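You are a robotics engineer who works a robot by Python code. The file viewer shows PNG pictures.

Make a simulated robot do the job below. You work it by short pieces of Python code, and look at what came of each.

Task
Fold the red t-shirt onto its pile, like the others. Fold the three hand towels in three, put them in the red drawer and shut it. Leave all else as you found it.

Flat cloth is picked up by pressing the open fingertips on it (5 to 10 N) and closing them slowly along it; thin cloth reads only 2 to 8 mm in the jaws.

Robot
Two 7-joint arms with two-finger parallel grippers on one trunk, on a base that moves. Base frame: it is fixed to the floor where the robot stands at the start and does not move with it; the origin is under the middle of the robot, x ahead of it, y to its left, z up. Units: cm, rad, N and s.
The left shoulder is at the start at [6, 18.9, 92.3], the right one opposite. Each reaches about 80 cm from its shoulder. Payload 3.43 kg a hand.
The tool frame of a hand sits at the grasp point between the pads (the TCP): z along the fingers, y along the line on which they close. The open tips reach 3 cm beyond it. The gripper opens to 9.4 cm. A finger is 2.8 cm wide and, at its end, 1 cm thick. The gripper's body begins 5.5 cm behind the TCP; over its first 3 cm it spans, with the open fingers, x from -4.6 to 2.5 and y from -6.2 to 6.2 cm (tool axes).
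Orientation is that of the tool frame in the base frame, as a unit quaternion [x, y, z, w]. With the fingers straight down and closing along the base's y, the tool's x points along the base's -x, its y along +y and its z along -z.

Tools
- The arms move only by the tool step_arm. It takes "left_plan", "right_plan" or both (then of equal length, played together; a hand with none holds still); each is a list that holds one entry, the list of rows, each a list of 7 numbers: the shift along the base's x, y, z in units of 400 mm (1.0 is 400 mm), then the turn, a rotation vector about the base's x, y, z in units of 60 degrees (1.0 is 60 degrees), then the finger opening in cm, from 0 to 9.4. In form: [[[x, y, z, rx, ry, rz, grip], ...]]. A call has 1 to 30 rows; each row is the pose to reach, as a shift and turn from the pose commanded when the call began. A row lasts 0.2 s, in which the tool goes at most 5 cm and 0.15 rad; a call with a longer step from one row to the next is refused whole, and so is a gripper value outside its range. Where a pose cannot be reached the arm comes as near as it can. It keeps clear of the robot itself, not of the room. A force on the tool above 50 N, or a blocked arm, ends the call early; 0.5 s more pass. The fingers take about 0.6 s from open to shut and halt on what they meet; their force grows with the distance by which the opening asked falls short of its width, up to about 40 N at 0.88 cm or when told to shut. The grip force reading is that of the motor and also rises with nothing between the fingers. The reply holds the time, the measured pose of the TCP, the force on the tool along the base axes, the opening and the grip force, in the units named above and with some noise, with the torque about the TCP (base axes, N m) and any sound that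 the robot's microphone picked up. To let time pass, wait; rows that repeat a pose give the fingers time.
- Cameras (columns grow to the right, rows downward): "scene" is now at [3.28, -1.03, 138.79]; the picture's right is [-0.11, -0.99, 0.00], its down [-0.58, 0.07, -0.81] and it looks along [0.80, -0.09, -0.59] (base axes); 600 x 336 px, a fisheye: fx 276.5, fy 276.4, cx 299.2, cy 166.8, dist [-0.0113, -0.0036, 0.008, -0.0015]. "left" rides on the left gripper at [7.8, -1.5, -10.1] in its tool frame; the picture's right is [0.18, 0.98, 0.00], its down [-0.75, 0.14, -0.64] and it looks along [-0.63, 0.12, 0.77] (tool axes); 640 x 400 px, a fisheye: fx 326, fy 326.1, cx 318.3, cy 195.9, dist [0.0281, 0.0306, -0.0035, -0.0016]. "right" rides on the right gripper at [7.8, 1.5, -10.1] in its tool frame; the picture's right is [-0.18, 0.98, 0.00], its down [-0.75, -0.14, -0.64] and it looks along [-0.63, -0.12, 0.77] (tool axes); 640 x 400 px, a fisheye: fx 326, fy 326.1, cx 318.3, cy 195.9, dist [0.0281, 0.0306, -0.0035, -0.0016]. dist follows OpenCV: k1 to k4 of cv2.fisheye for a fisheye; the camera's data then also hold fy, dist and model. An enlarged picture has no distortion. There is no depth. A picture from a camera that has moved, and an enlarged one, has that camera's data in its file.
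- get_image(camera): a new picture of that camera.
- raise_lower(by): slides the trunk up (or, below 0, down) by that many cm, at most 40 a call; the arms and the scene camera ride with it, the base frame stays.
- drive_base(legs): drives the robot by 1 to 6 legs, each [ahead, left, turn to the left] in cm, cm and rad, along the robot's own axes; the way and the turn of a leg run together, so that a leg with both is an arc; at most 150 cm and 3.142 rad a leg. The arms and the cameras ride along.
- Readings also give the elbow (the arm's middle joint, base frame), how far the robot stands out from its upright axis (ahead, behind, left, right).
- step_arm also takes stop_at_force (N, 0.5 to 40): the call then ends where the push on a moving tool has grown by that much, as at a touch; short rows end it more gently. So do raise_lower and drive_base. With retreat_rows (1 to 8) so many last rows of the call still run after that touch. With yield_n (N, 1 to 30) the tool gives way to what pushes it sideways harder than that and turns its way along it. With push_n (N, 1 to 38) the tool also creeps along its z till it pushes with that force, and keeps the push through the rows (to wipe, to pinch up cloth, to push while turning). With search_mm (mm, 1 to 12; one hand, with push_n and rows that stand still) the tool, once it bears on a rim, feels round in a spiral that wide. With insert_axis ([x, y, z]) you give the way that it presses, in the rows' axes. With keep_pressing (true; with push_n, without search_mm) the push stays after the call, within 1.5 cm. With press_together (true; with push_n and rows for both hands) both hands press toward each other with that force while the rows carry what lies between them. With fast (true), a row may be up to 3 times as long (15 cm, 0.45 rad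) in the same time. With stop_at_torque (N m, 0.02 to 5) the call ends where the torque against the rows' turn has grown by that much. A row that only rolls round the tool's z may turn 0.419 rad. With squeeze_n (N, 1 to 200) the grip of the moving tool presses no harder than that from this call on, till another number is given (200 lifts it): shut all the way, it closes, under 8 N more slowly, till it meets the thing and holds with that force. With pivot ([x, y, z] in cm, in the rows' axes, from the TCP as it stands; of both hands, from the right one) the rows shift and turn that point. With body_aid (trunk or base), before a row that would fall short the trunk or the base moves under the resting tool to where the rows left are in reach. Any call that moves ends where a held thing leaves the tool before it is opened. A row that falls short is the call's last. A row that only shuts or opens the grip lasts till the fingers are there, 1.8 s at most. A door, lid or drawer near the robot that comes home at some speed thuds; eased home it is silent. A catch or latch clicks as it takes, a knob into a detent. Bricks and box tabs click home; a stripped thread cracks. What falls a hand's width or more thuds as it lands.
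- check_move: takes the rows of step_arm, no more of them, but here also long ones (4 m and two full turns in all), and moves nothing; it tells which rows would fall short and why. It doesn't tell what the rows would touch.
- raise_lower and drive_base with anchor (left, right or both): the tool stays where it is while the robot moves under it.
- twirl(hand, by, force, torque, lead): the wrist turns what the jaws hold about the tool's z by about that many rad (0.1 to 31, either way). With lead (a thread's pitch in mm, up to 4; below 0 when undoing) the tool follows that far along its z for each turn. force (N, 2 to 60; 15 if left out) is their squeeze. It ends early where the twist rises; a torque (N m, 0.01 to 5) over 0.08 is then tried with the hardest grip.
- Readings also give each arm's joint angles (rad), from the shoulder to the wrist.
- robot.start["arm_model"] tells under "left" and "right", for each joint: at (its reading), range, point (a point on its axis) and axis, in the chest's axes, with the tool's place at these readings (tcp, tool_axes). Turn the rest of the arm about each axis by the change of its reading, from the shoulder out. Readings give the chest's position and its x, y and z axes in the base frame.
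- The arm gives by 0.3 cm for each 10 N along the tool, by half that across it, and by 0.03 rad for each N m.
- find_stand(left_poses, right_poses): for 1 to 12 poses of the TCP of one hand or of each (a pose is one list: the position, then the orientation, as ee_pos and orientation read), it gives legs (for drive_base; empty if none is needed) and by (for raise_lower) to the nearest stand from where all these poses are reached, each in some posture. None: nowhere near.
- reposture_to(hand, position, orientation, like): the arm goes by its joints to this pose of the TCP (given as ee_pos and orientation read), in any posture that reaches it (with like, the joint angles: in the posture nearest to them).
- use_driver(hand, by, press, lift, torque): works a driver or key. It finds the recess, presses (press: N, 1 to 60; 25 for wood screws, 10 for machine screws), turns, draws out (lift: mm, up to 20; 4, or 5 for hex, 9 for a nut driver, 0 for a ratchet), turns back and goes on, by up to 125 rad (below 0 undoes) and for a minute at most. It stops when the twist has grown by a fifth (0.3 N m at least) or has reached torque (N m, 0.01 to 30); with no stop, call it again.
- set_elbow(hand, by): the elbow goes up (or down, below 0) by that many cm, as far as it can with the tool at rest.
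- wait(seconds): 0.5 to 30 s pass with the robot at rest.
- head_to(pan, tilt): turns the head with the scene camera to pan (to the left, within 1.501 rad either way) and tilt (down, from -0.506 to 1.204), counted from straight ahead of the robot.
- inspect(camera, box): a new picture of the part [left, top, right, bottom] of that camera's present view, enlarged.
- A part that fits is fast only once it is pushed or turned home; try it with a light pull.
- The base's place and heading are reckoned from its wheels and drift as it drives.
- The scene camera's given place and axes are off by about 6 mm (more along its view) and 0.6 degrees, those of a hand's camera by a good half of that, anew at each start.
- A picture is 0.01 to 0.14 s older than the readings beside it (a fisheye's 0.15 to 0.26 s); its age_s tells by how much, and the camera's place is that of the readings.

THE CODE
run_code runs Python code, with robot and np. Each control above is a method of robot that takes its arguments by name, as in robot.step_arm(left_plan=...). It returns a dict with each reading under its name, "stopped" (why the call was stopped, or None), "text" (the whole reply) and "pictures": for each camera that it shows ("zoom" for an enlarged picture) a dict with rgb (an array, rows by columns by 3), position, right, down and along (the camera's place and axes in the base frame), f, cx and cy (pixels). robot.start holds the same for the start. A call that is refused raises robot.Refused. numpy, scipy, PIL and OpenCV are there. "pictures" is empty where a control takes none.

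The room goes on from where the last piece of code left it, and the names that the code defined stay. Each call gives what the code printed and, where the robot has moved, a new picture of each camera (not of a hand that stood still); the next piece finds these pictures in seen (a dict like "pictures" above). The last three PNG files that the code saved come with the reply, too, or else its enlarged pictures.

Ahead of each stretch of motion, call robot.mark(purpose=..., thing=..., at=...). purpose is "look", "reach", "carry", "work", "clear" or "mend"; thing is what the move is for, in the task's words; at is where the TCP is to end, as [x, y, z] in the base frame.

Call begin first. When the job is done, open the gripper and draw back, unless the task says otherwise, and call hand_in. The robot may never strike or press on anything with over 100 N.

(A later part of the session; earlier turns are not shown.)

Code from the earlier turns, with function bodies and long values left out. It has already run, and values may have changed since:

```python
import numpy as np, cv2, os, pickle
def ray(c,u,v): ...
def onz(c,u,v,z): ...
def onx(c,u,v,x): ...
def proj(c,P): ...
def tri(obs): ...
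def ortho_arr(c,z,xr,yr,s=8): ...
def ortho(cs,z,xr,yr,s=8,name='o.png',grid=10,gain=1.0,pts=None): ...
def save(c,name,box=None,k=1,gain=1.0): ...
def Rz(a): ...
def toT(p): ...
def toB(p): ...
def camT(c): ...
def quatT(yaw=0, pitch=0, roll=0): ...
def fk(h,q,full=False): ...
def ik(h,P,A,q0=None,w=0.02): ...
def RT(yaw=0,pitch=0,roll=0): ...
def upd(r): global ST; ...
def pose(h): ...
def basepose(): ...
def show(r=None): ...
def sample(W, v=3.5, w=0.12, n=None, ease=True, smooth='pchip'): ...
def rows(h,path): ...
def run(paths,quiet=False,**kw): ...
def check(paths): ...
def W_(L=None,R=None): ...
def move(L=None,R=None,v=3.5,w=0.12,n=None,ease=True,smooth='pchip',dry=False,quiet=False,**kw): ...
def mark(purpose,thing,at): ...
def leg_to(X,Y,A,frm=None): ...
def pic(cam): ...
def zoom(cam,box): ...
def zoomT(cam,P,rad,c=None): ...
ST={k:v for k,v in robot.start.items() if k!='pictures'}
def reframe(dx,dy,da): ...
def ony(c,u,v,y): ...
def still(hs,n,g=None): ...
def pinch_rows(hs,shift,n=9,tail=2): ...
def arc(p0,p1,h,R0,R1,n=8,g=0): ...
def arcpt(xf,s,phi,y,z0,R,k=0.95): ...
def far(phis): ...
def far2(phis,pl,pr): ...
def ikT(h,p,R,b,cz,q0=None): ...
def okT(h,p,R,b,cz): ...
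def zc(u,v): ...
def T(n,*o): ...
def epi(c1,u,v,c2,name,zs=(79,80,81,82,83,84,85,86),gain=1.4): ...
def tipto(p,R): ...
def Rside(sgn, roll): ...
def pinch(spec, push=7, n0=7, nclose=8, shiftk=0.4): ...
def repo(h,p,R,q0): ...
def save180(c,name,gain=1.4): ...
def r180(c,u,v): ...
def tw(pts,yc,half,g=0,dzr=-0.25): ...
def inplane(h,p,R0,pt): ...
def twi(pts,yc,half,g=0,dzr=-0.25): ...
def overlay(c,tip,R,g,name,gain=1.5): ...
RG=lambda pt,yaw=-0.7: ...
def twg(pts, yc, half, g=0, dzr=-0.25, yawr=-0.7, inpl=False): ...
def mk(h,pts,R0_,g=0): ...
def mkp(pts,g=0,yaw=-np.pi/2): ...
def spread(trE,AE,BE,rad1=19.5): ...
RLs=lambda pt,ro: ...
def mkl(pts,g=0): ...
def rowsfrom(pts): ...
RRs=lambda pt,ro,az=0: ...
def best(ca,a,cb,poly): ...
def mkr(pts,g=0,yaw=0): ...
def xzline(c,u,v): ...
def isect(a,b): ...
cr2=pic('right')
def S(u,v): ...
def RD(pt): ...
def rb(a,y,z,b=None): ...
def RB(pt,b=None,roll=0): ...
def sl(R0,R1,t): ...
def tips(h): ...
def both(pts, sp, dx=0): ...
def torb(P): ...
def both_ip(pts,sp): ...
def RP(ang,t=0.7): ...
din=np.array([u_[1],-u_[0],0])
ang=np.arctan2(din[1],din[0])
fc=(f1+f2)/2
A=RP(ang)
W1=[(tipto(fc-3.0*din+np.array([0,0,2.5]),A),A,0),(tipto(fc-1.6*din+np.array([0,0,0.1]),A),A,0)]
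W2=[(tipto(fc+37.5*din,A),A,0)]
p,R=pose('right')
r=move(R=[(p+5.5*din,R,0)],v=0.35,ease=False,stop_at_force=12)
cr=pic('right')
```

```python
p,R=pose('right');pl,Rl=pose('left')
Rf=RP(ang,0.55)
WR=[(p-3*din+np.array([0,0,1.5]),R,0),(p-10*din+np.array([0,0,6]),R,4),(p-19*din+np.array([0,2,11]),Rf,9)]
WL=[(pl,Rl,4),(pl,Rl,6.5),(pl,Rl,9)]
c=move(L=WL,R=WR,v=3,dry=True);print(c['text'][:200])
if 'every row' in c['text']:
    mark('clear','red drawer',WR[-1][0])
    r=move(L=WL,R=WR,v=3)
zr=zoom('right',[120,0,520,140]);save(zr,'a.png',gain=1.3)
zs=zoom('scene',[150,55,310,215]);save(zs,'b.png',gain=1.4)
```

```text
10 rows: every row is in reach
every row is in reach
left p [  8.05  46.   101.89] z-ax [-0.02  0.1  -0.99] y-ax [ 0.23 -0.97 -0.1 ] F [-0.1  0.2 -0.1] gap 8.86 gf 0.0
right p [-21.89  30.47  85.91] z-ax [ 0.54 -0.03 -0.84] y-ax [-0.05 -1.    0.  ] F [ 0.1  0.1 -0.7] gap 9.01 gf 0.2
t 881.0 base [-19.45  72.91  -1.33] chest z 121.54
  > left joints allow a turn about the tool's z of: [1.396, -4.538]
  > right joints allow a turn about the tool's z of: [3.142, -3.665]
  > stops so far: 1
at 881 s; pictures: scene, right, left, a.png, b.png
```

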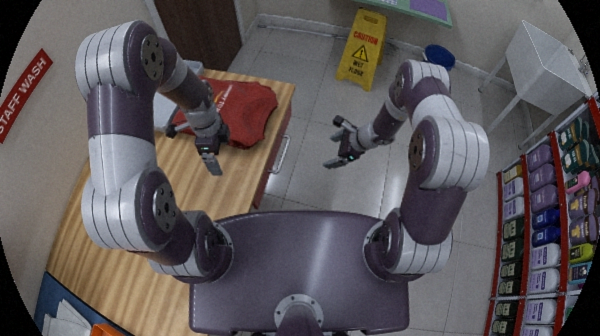

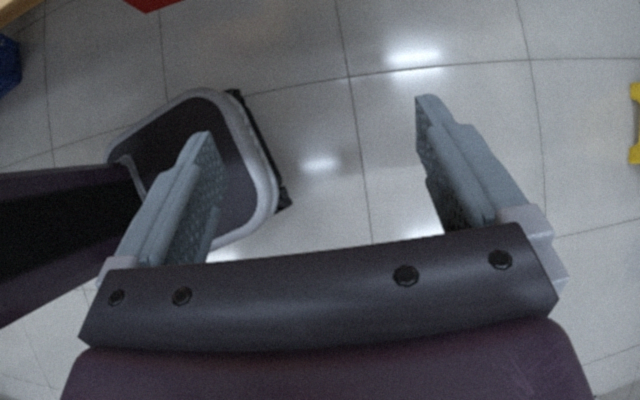

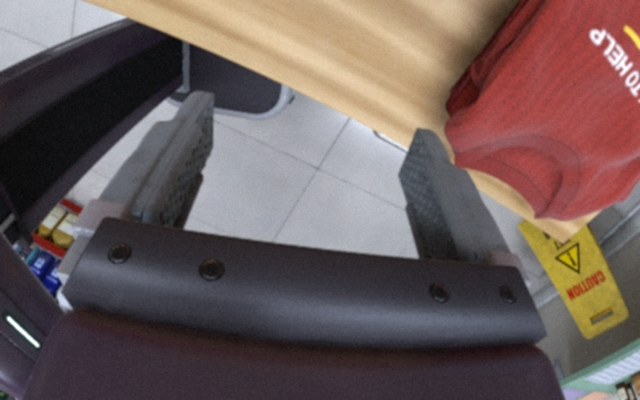

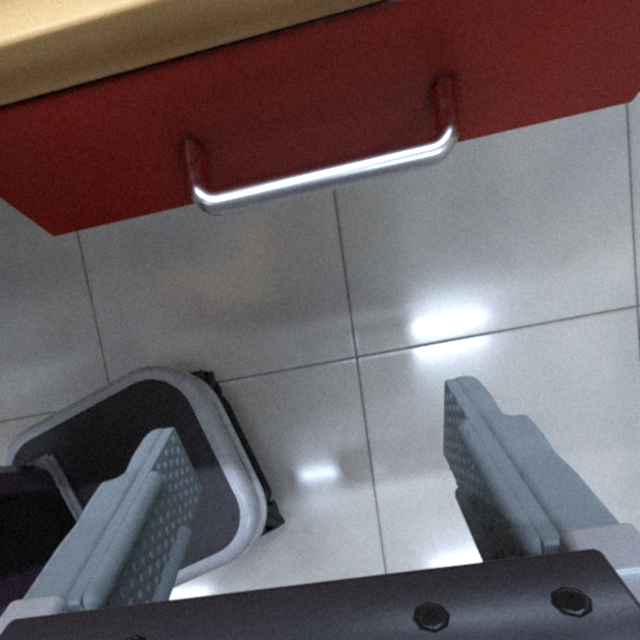

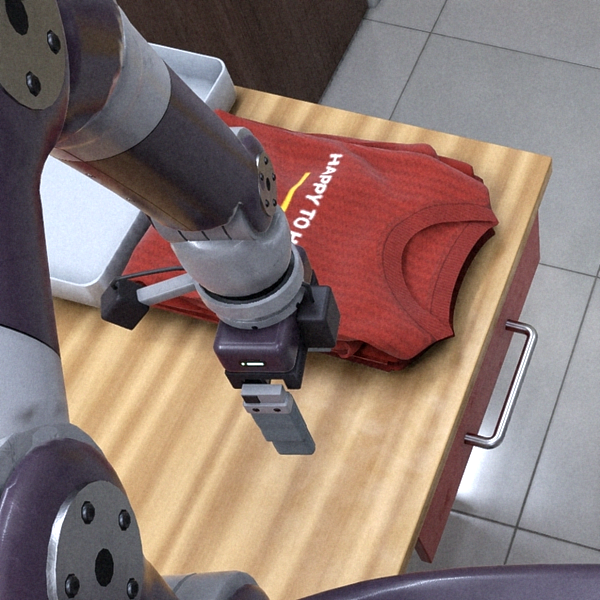

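```python
zs=zoom('scene',[245,90,305,150]);save(zs,'a.png',gain=1.5)
zs2=zoom('scene',[235,155,295,215]);save(zs2,'b.png',gain=1.5)
print(ST['left_finger_gap'],ST['right_finger_gap'],tips('left'),tips('right'))
```

```text
8.86 9.01 [ 8.   46.29 98.91] [-20.29  30.39  83.38]
at 881 s; pictures: a.png, b.png
```

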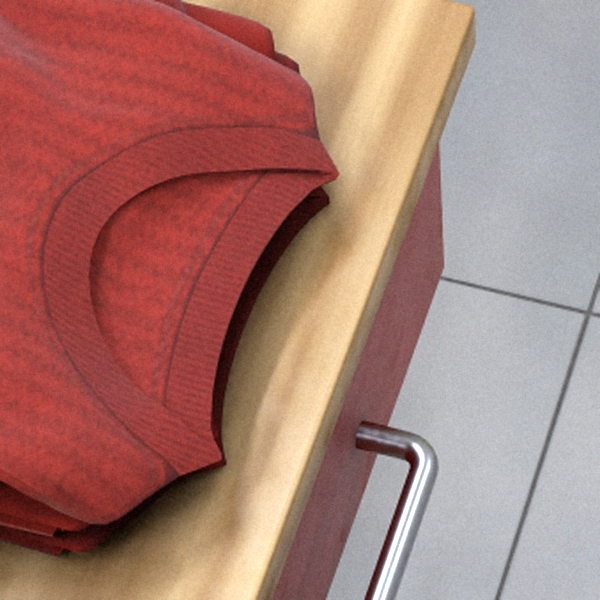

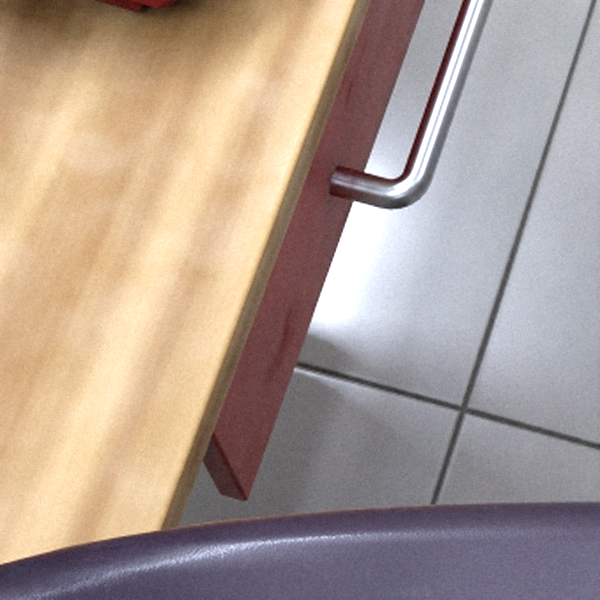

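Request:
hand_in()

```text
Handed in.
```

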